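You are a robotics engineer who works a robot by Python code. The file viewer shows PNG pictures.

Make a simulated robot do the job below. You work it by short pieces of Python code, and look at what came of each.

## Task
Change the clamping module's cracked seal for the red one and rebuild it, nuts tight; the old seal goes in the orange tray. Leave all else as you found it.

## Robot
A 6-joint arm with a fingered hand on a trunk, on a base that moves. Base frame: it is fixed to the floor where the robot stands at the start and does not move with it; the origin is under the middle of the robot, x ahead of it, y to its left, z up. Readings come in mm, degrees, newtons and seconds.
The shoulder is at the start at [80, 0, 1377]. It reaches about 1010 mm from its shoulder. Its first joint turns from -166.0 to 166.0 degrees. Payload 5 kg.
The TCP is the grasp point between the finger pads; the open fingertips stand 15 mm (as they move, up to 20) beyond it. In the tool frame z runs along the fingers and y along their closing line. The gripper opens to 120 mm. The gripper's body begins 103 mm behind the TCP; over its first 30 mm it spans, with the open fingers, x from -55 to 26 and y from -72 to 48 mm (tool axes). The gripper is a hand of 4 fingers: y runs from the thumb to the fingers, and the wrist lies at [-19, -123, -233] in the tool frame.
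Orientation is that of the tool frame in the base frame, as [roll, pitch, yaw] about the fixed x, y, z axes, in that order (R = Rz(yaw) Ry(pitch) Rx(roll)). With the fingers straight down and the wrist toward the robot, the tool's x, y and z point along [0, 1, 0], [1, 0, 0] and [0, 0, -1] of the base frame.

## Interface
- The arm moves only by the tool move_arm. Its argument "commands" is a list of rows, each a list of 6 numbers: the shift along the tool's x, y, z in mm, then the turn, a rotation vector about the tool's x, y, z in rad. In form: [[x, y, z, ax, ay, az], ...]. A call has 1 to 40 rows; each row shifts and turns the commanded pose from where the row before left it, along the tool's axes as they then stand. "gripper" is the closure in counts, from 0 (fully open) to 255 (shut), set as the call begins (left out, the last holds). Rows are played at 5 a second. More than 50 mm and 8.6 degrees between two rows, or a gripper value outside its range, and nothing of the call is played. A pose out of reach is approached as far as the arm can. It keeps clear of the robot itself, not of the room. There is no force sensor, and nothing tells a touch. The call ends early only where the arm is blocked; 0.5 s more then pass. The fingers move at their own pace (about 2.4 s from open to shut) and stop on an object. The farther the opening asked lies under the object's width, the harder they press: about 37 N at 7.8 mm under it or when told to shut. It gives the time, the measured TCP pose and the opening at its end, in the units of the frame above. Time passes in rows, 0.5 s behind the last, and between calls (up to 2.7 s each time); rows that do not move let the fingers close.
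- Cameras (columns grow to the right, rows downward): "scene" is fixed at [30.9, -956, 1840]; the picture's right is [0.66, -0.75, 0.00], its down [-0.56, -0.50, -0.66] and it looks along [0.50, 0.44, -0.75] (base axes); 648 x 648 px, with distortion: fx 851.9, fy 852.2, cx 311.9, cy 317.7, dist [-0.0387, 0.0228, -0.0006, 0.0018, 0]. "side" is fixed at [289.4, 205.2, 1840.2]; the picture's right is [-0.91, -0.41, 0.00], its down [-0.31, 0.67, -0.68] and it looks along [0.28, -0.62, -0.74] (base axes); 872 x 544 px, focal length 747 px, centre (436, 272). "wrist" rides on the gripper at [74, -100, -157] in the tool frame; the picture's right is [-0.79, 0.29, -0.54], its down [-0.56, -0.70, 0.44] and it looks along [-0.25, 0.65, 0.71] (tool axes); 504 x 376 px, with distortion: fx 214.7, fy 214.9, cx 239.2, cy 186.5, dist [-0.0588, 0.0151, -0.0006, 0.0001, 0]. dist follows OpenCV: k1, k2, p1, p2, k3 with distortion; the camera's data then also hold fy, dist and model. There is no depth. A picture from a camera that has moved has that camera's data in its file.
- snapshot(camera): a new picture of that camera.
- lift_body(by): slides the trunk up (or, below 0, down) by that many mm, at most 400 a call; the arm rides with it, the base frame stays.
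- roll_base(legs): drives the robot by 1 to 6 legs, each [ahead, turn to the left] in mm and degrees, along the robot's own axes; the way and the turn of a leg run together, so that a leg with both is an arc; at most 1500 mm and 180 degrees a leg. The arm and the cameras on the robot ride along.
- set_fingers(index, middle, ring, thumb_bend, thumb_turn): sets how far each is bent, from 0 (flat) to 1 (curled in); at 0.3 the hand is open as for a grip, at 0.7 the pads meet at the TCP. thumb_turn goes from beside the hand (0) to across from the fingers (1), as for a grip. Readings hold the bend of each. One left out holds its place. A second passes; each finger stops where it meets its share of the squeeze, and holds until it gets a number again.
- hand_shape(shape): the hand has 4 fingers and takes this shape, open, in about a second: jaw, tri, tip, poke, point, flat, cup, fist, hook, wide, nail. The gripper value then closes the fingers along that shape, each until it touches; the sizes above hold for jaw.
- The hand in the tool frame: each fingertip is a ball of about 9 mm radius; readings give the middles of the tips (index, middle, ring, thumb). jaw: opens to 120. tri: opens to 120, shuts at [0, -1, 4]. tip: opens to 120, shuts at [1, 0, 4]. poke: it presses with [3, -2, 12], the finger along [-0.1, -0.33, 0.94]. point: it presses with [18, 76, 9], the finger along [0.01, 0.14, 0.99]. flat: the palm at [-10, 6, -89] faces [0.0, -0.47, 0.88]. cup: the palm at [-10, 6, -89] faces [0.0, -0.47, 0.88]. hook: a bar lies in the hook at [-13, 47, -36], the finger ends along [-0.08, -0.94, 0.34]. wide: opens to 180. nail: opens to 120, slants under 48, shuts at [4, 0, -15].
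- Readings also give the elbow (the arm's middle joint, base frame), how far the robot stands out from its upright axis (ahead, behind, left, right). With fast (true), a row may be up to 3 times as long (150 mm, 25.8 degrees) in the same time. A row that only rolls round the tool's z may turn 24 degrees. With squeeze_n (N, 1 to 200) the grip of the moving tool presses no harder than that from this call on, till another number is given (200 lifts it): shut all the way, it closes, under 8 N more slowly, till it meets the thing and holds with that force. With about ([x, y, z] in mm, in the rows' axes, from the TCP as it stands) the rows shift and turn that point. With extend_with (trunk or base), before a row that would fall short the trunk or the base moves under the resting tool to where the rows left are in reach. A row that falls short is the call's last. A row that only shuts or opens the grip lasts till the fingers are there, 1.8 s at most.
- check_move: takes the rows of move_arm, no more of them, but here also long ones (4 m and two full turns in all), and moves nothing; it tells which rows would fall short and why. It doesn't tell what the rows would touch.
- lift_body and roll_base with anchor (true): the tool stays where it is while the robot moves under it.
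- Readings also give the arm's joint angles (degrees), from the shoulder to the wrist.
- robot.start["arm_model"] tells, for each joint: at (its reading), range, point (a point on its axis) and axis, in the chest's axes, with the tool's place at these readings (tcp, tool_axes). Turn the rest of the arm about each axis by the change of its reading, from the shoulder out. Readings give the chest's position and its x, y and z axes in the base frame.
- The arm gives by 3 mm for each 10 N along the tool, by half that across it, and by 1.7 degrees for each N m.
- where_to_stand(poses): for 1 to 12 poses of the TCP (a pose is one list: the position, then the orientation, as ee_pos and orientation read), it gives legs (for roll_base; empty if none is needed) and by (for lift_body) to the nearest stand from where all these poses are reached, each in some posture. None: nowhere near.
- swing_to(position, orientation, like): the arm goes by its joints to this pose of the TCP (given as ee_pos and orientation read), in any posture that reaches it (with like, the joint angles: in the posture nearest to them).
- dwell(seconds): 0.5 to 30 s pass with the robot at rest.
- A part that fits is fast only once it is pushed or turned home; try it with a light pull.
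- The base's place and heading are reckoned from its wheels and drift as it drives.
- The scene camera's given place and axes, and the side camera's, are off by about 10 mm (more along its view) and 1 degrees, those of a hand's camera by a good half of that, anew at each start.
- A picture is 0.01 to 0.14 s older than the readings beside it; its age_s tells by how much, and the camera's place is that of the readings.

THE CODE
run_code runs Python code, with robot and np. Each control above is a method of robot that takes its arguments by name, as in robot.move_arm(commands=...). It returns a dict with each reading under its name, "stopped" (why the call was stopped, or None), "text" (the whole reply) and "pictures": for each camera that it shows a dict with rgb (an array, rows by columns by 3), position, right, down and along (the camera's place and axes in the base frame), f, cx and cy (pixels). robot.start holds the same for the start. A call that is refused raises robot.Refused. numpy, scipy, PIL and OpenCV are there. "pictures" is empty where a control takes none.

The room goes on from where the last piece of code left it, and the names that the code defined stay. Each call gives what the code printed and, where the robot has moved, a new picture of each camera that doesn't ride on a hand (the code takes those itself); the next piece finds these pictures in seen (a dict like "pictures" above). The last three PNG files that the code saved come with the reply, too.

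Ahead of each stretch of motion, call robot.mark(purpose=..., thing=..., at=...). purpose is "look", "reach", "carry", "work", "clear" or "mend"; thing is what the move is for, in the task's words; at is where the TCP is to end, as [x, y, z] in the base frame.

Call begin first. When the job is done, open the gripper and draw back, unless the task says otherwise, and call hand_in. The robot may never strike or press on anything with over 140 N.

Request:
begin()

```text
The code runs in /workdir/runs/start0.
t: 0.0
ee_pos: [287.4, -463.8, 975.1]
orientation: [179.6, 0.1, 89.9]
width: 119.6
shape: jaw
bend: [0.3, 0.3, 0.3, 0.3, 0.97]
fingertips: [[7.8, 68.3, 3.8], [-14.6, 68.6, 4.1], [-36.2, 69.0, 0.1], [0.2, -69.4, 1.9]]
joint angles: [80.1, 24.4, 0.0, 105.2, 41.1, -115.2, -57.1]
elbow: [117.2, -199.4, 1021.8]
trunk travel left (down, up): [-656.0, 184.0]
robot x, y, heading: [-0.2, -3.0, 0.1]
stands out: [380.0, 296.0, 338.0, 539.0]
chest position: [-0.9, 0.7, 1377.4]
chest axes: [[1.0, 0.0, 0.0], [0.0, 1.0, 0.0002], [0.0, -0.0002, 1.0]]
at 0 s; pictures: scene, side
```

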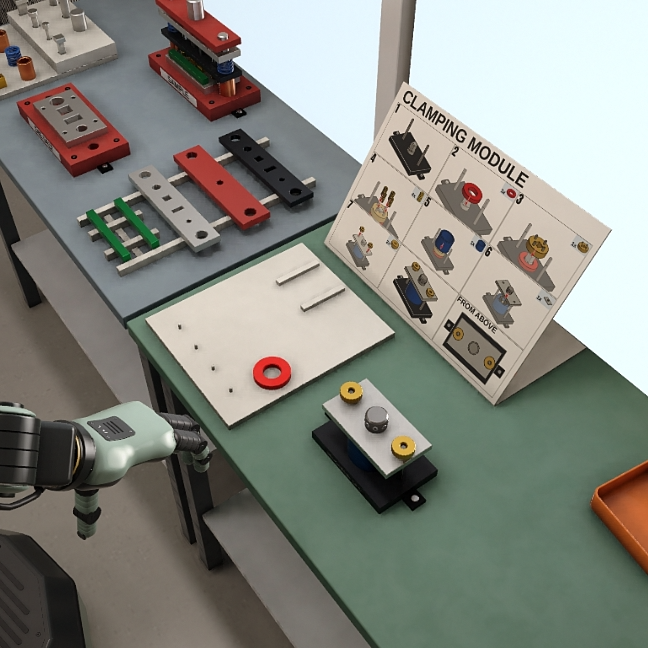

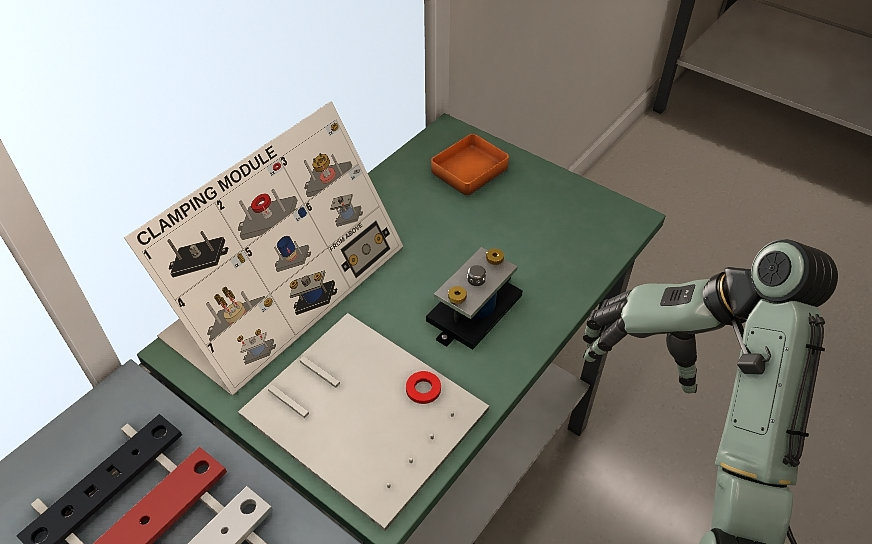

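```python
import numpy as np, cv2
from PIL import Image
st=robot.start
print(st.keys())
for k,v in st.items():
    if k not in('pictures',): print(k, v)
for c,p in st['pictures'].items():
    print(c,{k:(v if k!='rgb' else v.shape) for k,v in p.items()})
def crop(img,box,s,name):
    x0,y0,x1,y1=box
    im=Image.fromarray(img).crop(box).resize((int((x1-x0)*s),int((y1-y0)*s)),Image.LANCZOS)
    im.save(name)
P=st['pictures']
crop(P['scene']['rgb'],(320,70,620,410),4,'a.png')
crop(P['side']['rgb'],(120,90,420,400),4,'b.png')
crop(P['scene']['rgb'],(300,360,460,530),6,'c.png')
```

```text
dict_keys(['stopped', 'text', 't', 'ee_pos', 'orientation', 'width', 'shape', 'bend', 'fingertips', 'joint angles', 'elbow', 'trunk travel left (down, up)', 'robot x, y, heading', 'stands out', 'chest position', 'chest axes', 'pictures', 'arm_model'])
stopped None
text t: 0.0
ee_pos: [287.4, -463.8, 975.1]
orientation: [179.6, 0.1, 89.9]
width: 119.6
shape: jaw
bend: [0.3, 0.3, 0.3, 0.3, 0.97]
fingertips: [[7.8, 68.3, 3.8], [-14.6, 68.6, 4.1], [-36.2, 69.0, 0.1], [0.2, -69.4, 1.9]]
joint angles: [80.1, 24.4, 0.0, 105.2, 41.1, -115.2, -57.1]
elbow: [117.2, -199.4, 1021.8]
trunk travel left (down, up): [-656.0, 184.0]
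robot x, y, heading: [-0.2, -3.0, 0.1]
stands out: [380.0, 296.0, 338.0, 539.0]
chest position: [-0.9, 0.7, 1377.4]
chest axes: [[1.0, 0.0, 0.0], [0.0, 1.0, 0.0002], [0.0, -0.0002, 1.0]]
t 0.0
ee_pos [287.4, -463.8, 975.1]
orientation [179.6, 0.1, 89.9]
width 119.6
shape jaw
bend [0.3, 0.3, 0.3, 0.3, 0.97]
fingertips [[7.8, 68.3, 3.8], [-14.6, 68.6, 4.1], [-36.2, 69.0, 0.1], [0.2, -69.4, 1.9]]
joint angles [80.1, 24.4, 0.0, 105.2, 41.1, -115.2, -57.1]
elbow [117.2, -199.4, 1021.8]
trunk travel left (down, up) [-656.0, 184.0]
robot x, y, heading [-0.2, -3.0, 0.1]
stands out [380.0, 296.0, 338.0, 539.0]
chest position [-0.9, 0.7, 1377.4]
chest axes [[1.0, 0.0, 0.0], [0.0, 1.0, 0.0002], [0.0, -0.0002, 1.0]]
arm_model {'at': [80.07, 24.38, 0.0, 105.24, 41.07, -115.17, -57.12], 'range': [[-164.0, 164.0], [-66.0, 124.0], [0.0, 0.0], [2.0, 147.0], [-164.0, 164.0], [-115.0, 115.0], [-172.0, 172.0]], 'point': [[79.9, 0.2, 105.1], [80.0, 0.2, 0.1], [88.6, -49.5, -111.2], [115.0, -200.1, -354.7], [133.7, -306.9, -315.2], [164.4, -482.3, -167.8], [206.7, -482.5, -223.5]], 'axis': [[0.0, -0.0002, -1.0], [-0.985, -0.1724, 0.0], [0.0, 0.0, 0.0], [-0.985, -0.1724, 0.0], [0.1328, -0.7586, 0.6378], [-0.6704, -0.5427, -0.506], [0.6042, -0.0036, -0.7968]], 'slides': [False, False, False, False, False, False, False], 'tcp': [288.1, -463.8, -400.4], 'tool_axes': [[0.0023, 1.0, -0.0028], [1.0, -0.0023, 0.0031], [0.0031, -0.0028, -1.0]]}
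scene {'position': array([  30.9, -956. , 1840. ]), 'right': array([ 0.6647, -0.7471,  0.    ]), 'down': array([-0.5593, -0.4976, -0.663 ]), 'along': array([ 0.4953,  0.4407, -0.7487]), 'f': 851.9, 'cx': 311.9, 'cy': 317.7, 'fy': 852.2, 'dist': array([-0.0387,  0.0228, -0.0006,  0.0018,  0.    ]), 'model': 'radial', 'age_s': 0.115, 'rgb': (648, 648, 3)}
wrist {'position': array([ 188.6, -388.9, 1132.1]), 'right': array([ 0.2851, -0.7884,  0.5451]), 'down': array([-0.7007, -0.5596, -0.4427]), 'along': array([ 0.6541, -0.2556, -0.7119]), 'f': 214.7, 'cx': 239.2, 'cy': 186.5, 'fy': 214.9, 'dist': array([-0.0588,  0.0151, -0.0006,  0.0001,  0.    ]), 'model': 'radial', 'age_s': 0.117, 'rgb': (376, 504, 3)}
side {'position': array([ 289.4,  205.2, 1840.2]), 'right': array([-0.91  , -0.4146,  0.    ]), 'down': array([-0.3055,  0.6707, -0.6759]), 'along': array([ 0.2802, -0.6151, -0.737 ]), 'f': 747.3, 'cx': 436.0, 'cy': 272.0, 'age_s': 0.123, 'rgb': (544, 872, 3)}
at 0 s; pictures: a.png, b.png, c.png
```

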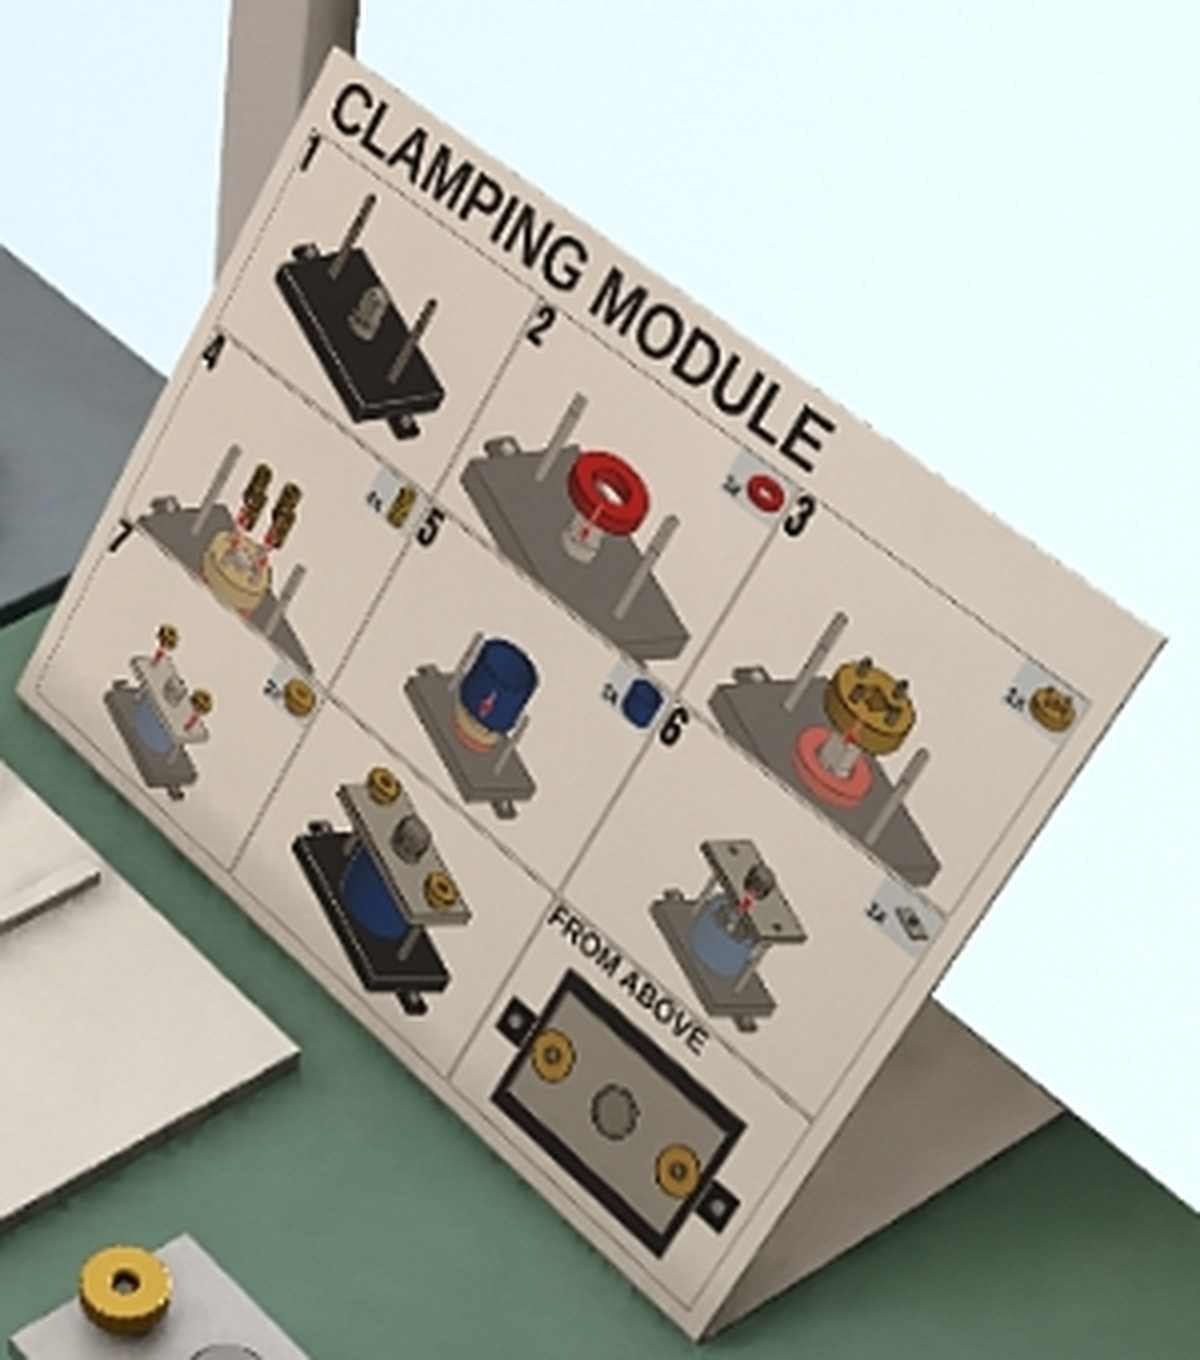

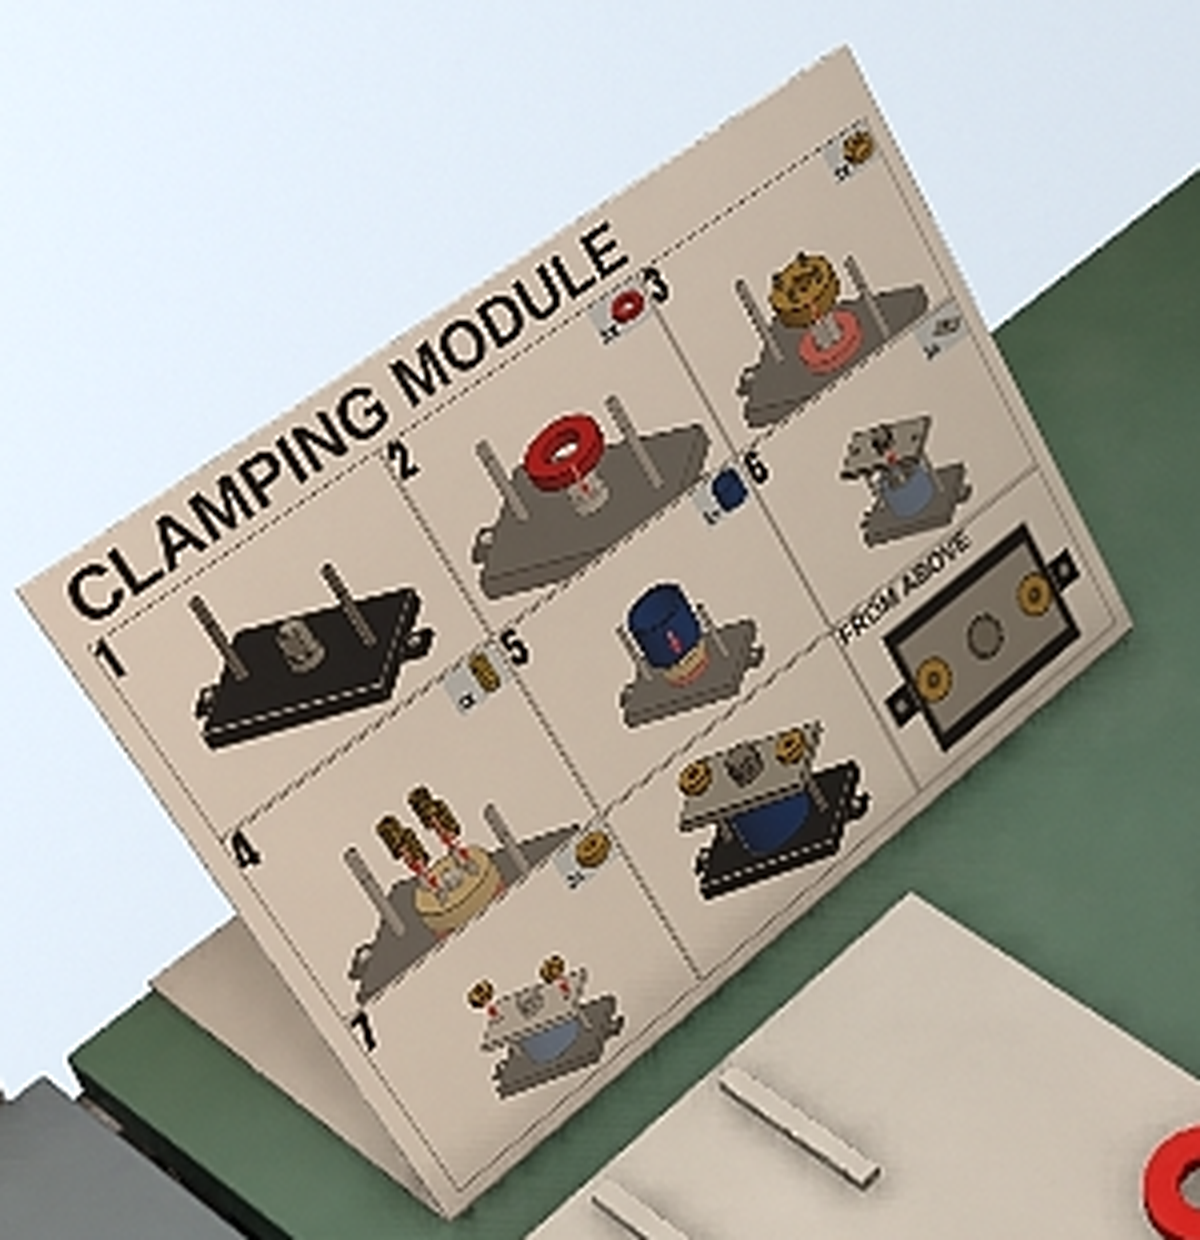

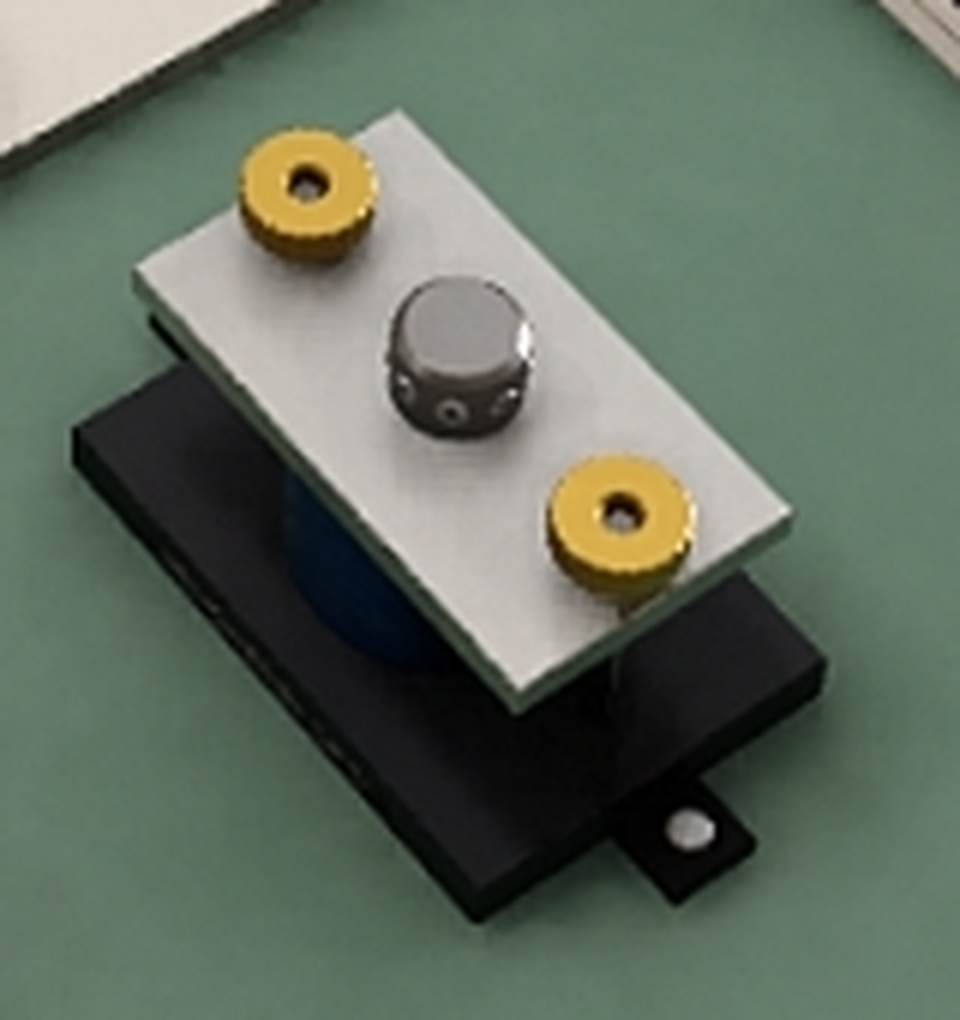

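```python
def avg(cam,n=8):
    ims=[];p=None
    for i in range(n):
        r=robot.snapshot(camera=cam); p=r['pictures'][cam]; ims.append(p['rgb'].astype(float))
    q=dict(p); q['rgb']=np.clip(np.mean(ims,0)+.5,0,255).astype(np.uint8); q['std']=np.std(ims,0).mean()
    return q
S0=avg('scene');D0=avg('side');W0=avg('wrist')
print(S0['std'],D0['std'],W0['std'])
src=np.float32([[320+335/4,70+45/4],[320+1167/4,70+638/4],[320+700/4,70+1342/4],[320+17/4,70+692/4]])-0.5
dst=np.float32([[0,0],[1600,0],[1600,1300],[0,1300]])
H=cv2.getPerspectiveTransform(src,dst)
Image.fromarray(cv2.warpPerspective(S0['rgb'],H,(1600,1300),flags=cv2.INTER_LANCZOS4)).save('a.png')
src=np.float32([[120+17/4,90+590/4],[120+847/4,90+43/4],[120+1133/4,90+625/4],[120+450/4,90+1217/4]])-0.5
H=cv2.getPerspectiveTransform(src,dst)
Image.fromarray(cv2.warpPerspective(D0['rgb'],H,(1600,1300),flags=cv2.INTER_LANCZOS4)).save('b.png')
crop(W0['rgb'],(0,0,504,376),2.5,'c.png')
```

```text
0.6709529385820904 0.6794881158133139 4.540791017256614
at 0 s; pictures: a.png, b.png, c.png
```

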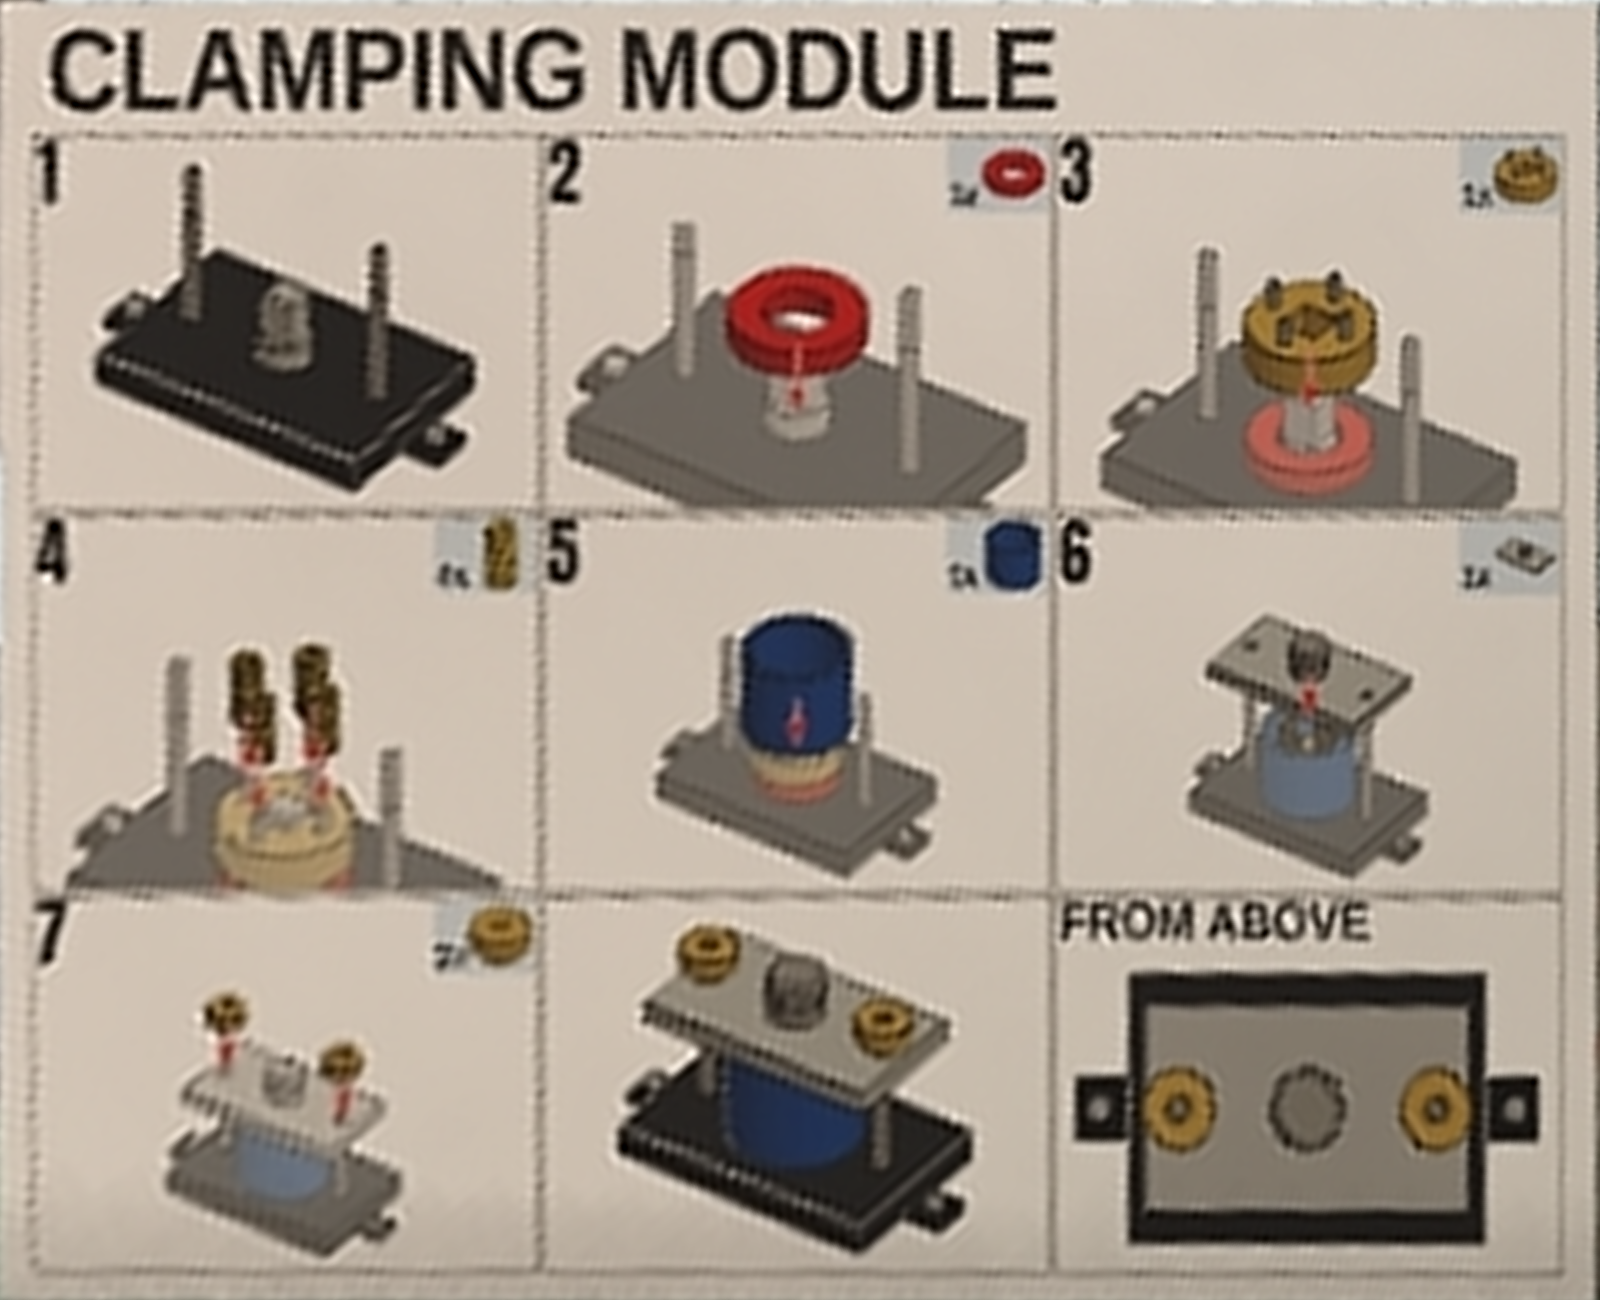

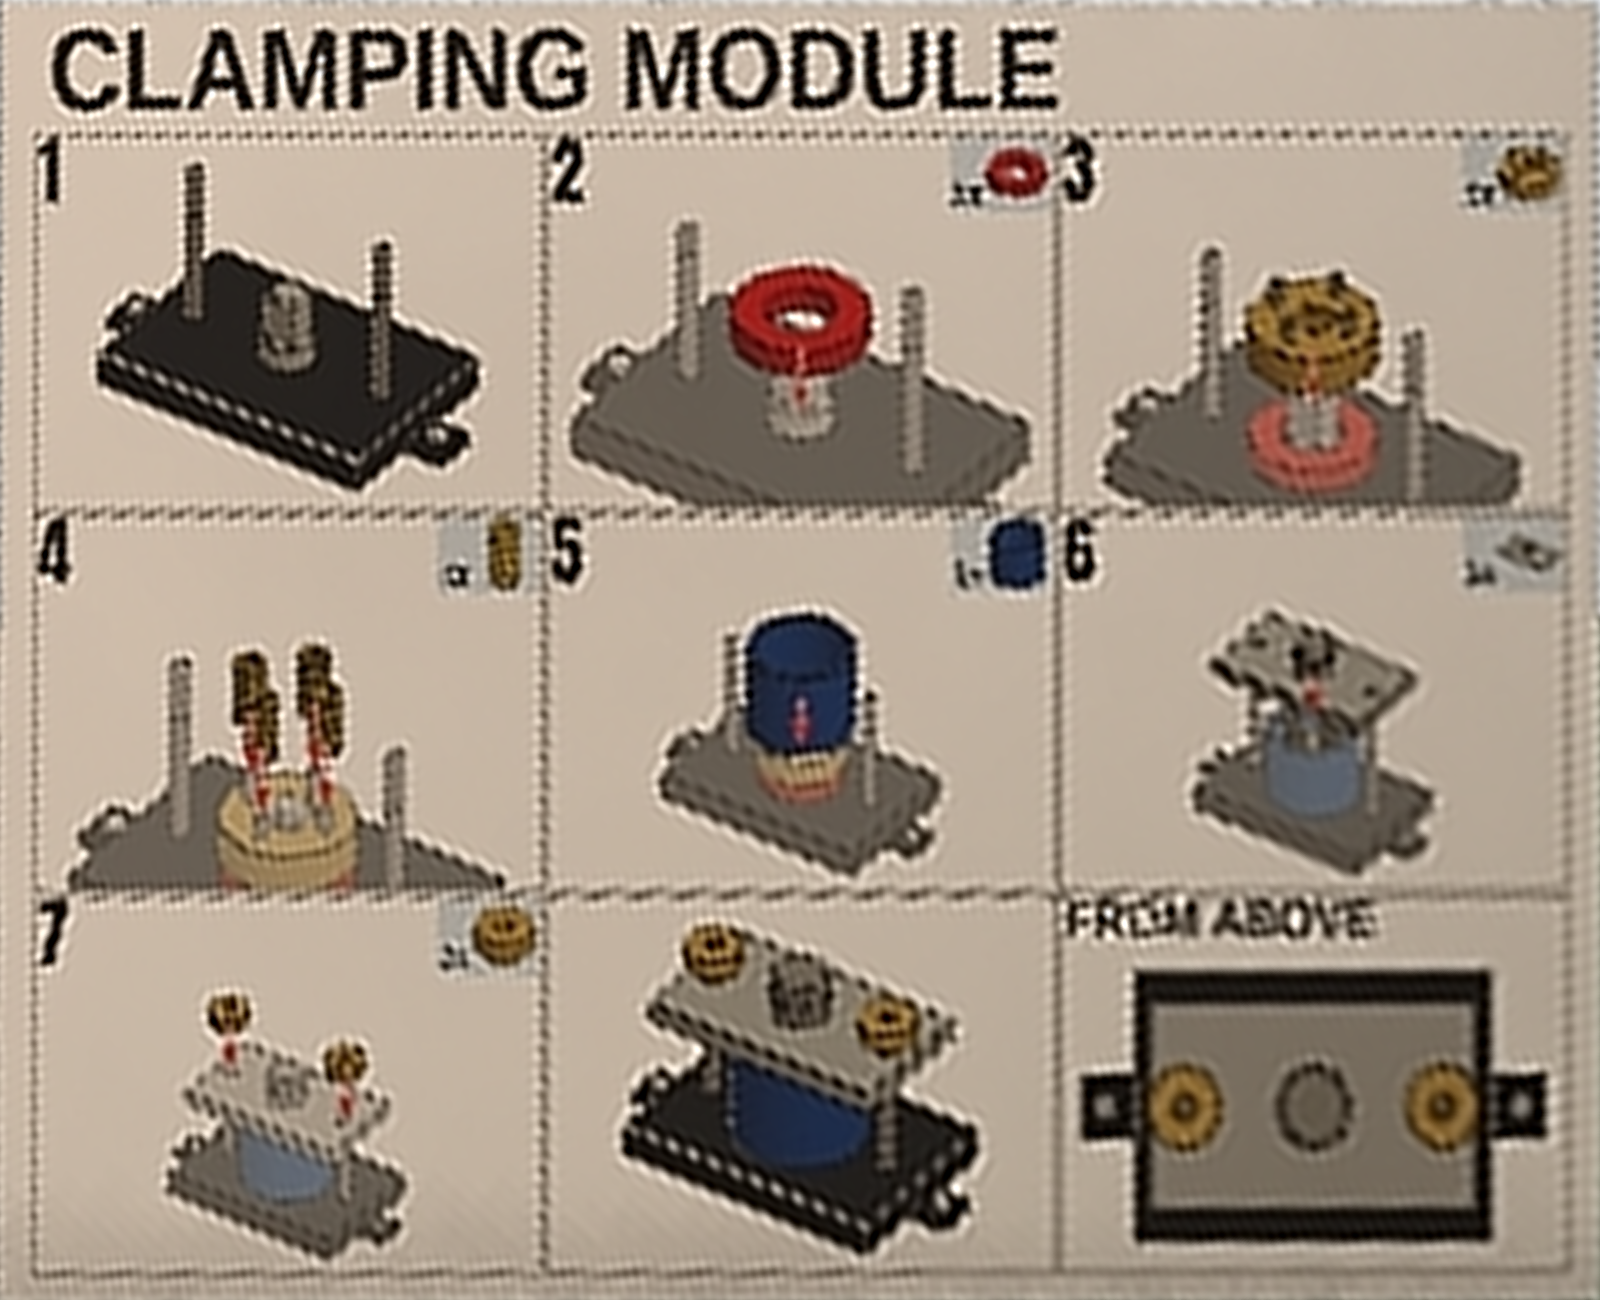

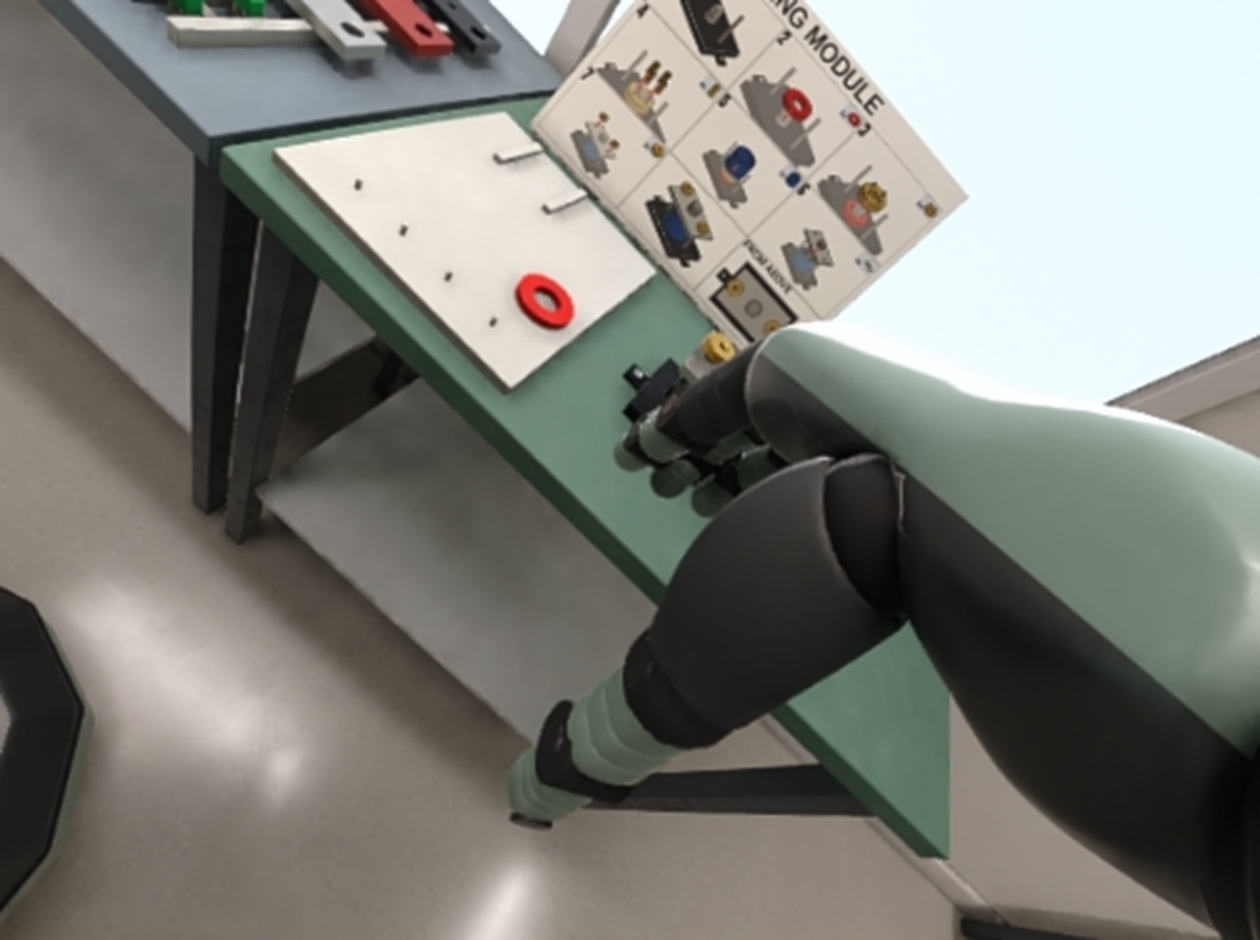

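```python
from PIL import ImageDraw
from scipy.spatial.transform import Rotation as Rot
from scipy.optimize import least_squares
def gcrop(p,box,s,name=None,step=10,pts=None,gamma=1.0,lines=None):
    img=p['rgb'] if isinstance(p,dict) else p
    if gamma!=1: img=(255*(img/255.)**gamma).astype(np.uint8)
    x0,y0,x1,y1=box
    im=Image.fromarray(img).crop(box).resize((int((x1-x0)*s),int((y1-y0)*s)),Image.BICUBIC)
    d=ImageDraw.Draw(im)
    # pixel centre coords: u -> (u-x0+.5)*s
    if step:
      for u in range(int(np.ceil(x0/step)*step),x1,step):
        X=(u-x0+.5)*s; d.line([X,0,X,8],fill=(255,255,0)); d.text((X+2,8),str(u),fill=(255,0,255))
      for v in range(int(np.ceil(y0/step)*step),y1,step):
        Y=(v-y0+.5)*s; d.line([0,Y,8,Y],fill=(255,255,0)); d.text((10,Y-5),str(v),fill=(255,0,255))
    if pts is not None:
        for (u,v) in pts:
            X=(u-x0+.5)*s;Y=(v-y0+.5)*s
            d.line([X-4,Y,X+4,Y],fill=(0,255,255));d.line([X,Y-4,X,Y+4],fill=(0,255,255))
    if lines is not None:
        for L in lines:
            d.line([((u-x0+.5)*s,(v-y0+.5)*s) for u,v in L],fill=(0,255,255))
    if name: im.save(name)
    return im
gcrop(S0,(300,370,450,520),8,'a.png',gamma=0.7)
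gcrop(D0,(415,235,535,355),10,'b.png',gamma=0.7)
gcrop(S0,(135,230,405,440),5,'c.png')
```

```text
at 0 s; pictures: a.png, b.png, c.png
```

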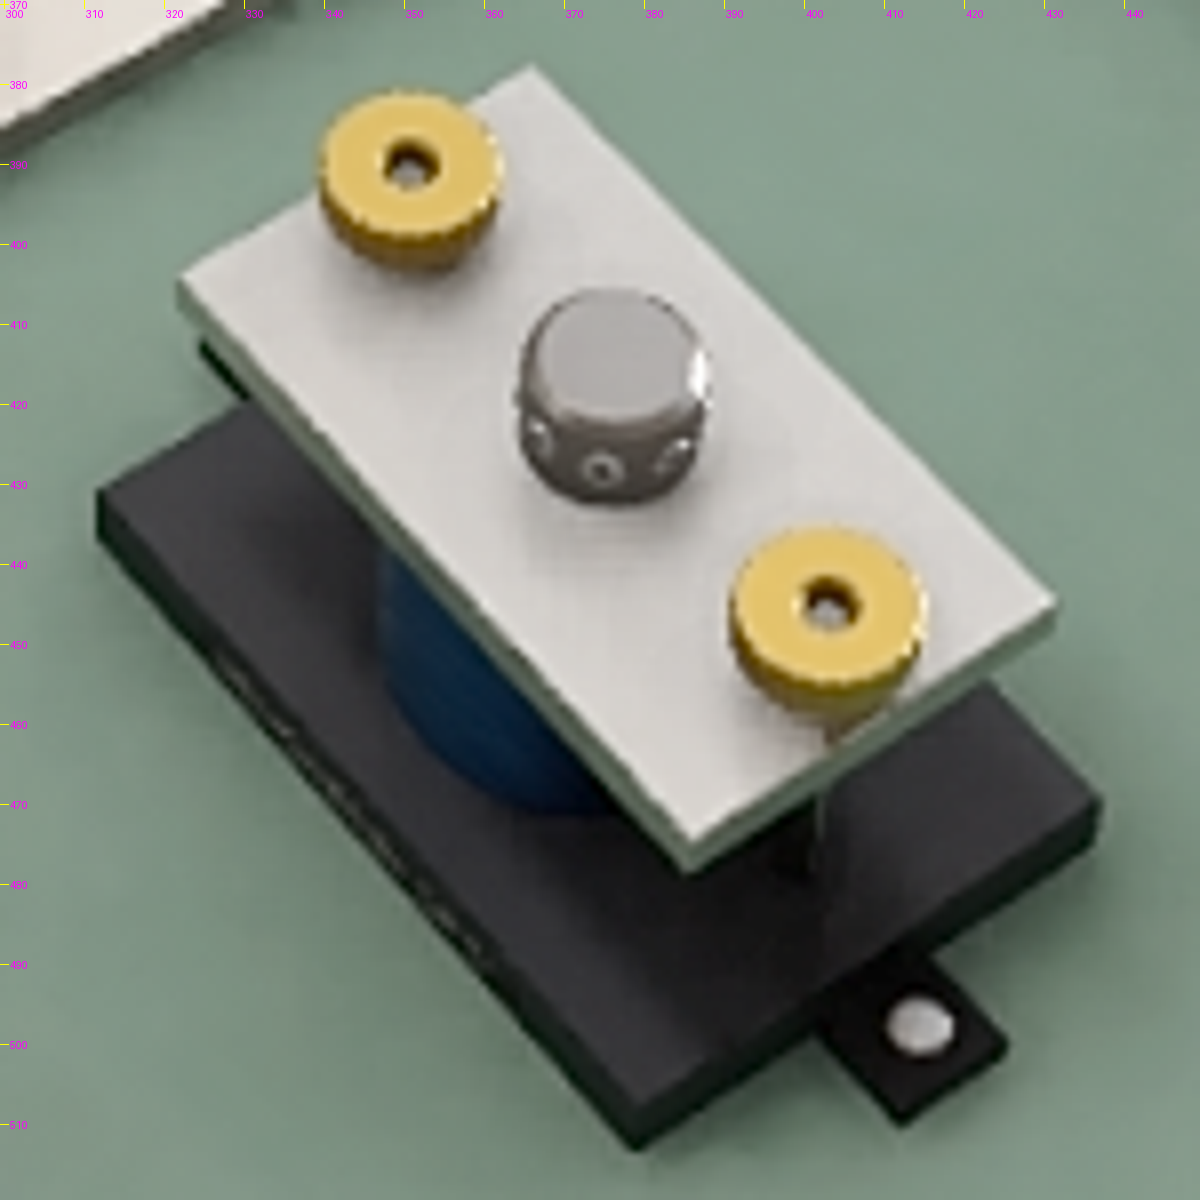

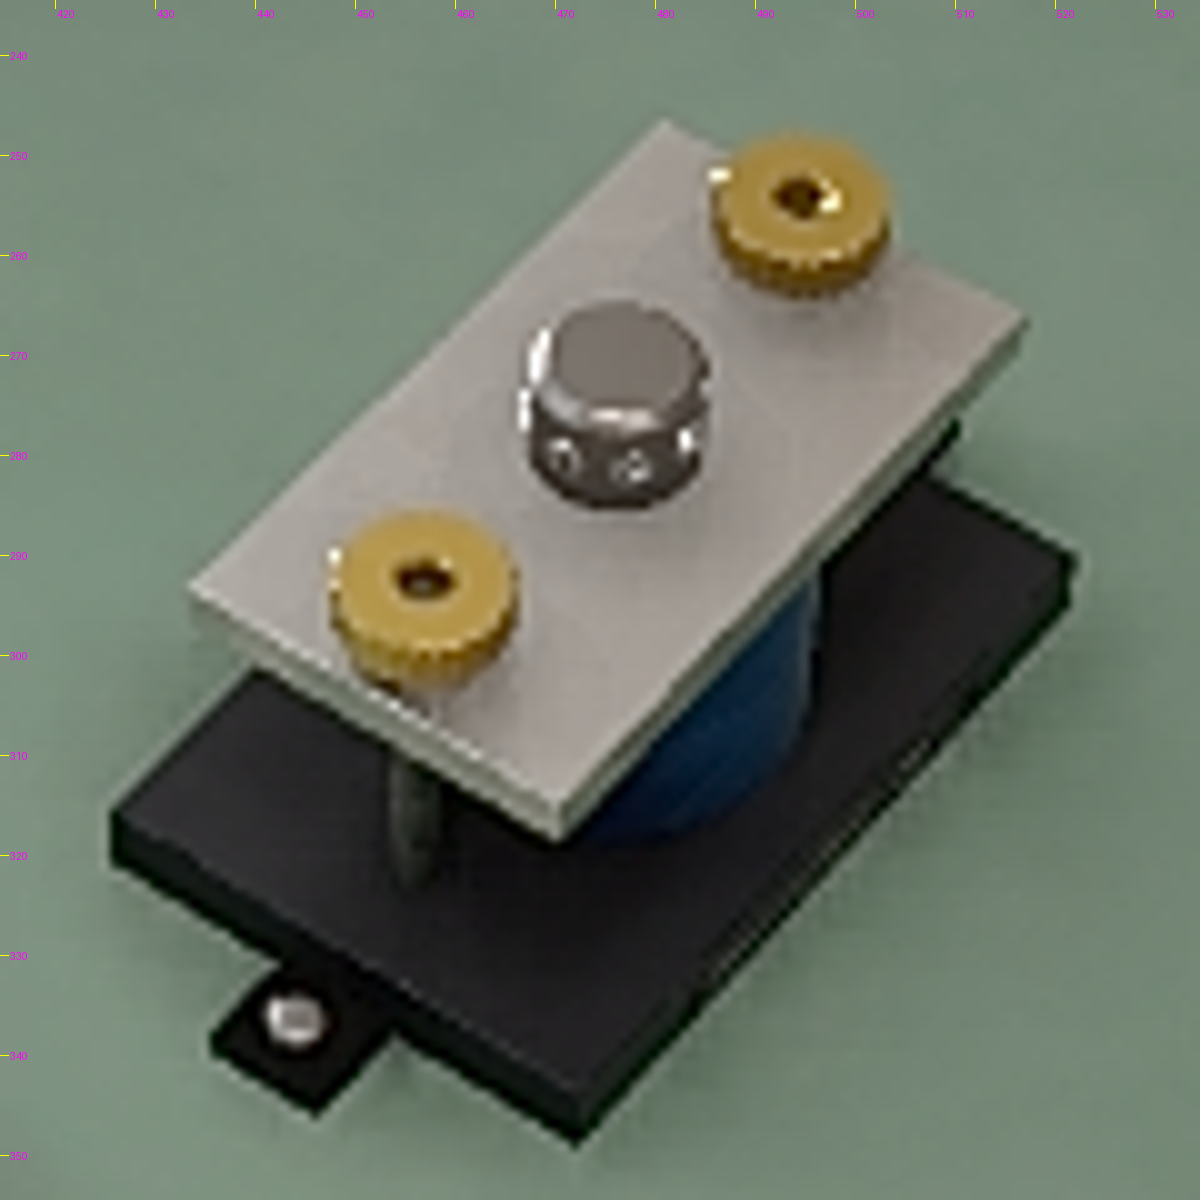

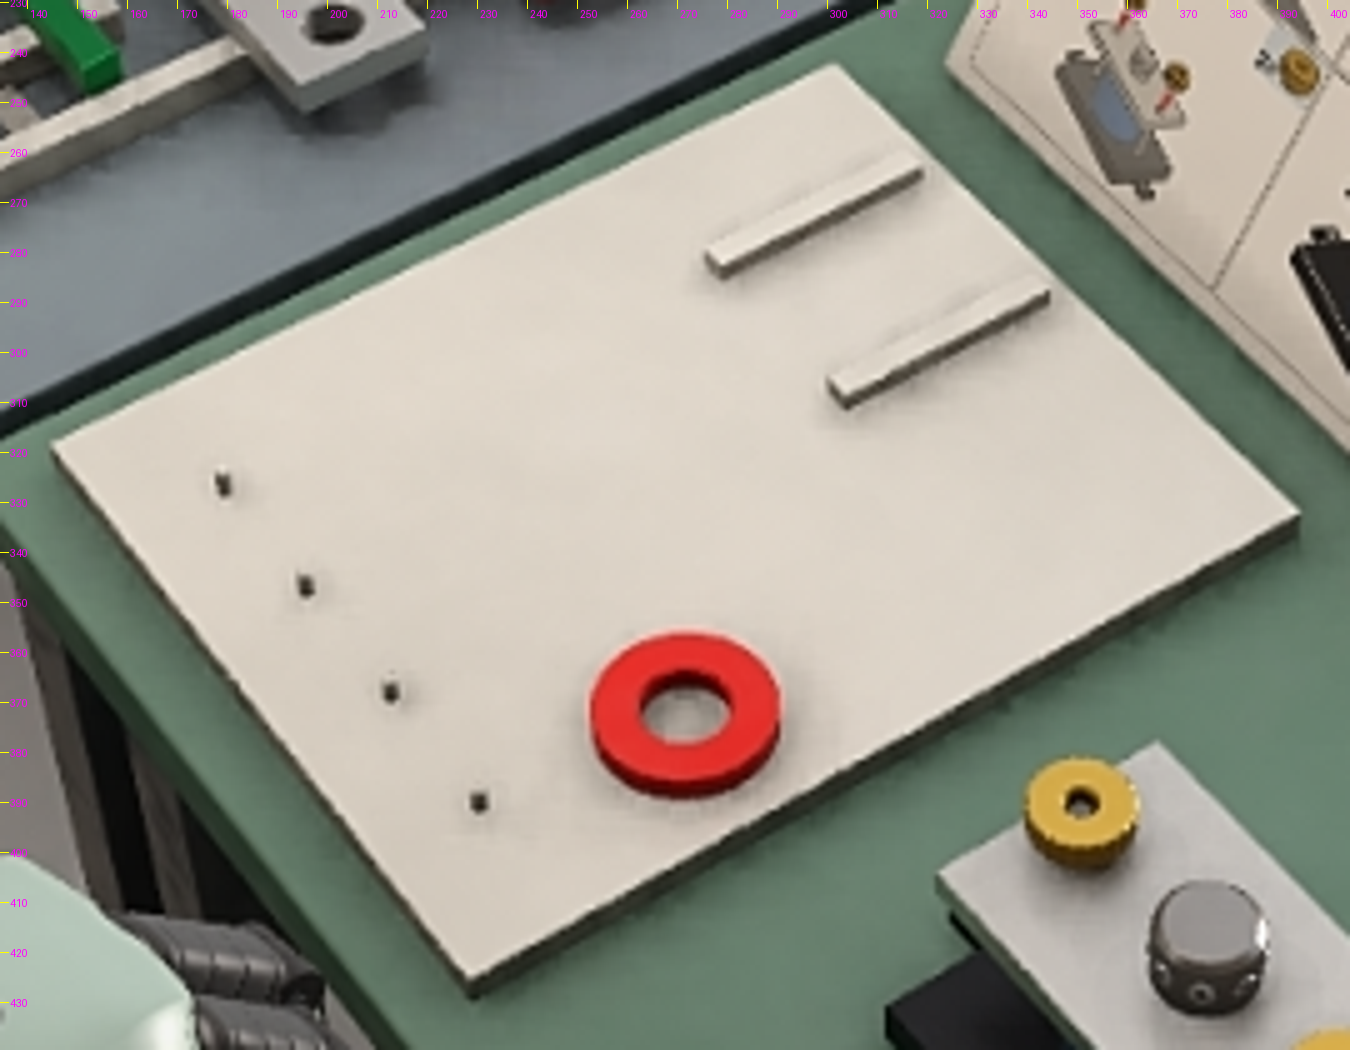

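```python
gcrop(D0,(230,305,500,535),5,'a.png')
gcrop(W0,(80,30,320,220),6,'b.png')
gcrop(D0,(560,220,780,420),6,'c.png',gamma=0.7)
```

```text
at 0 s; pictures: a.png, b.png, c.png
```

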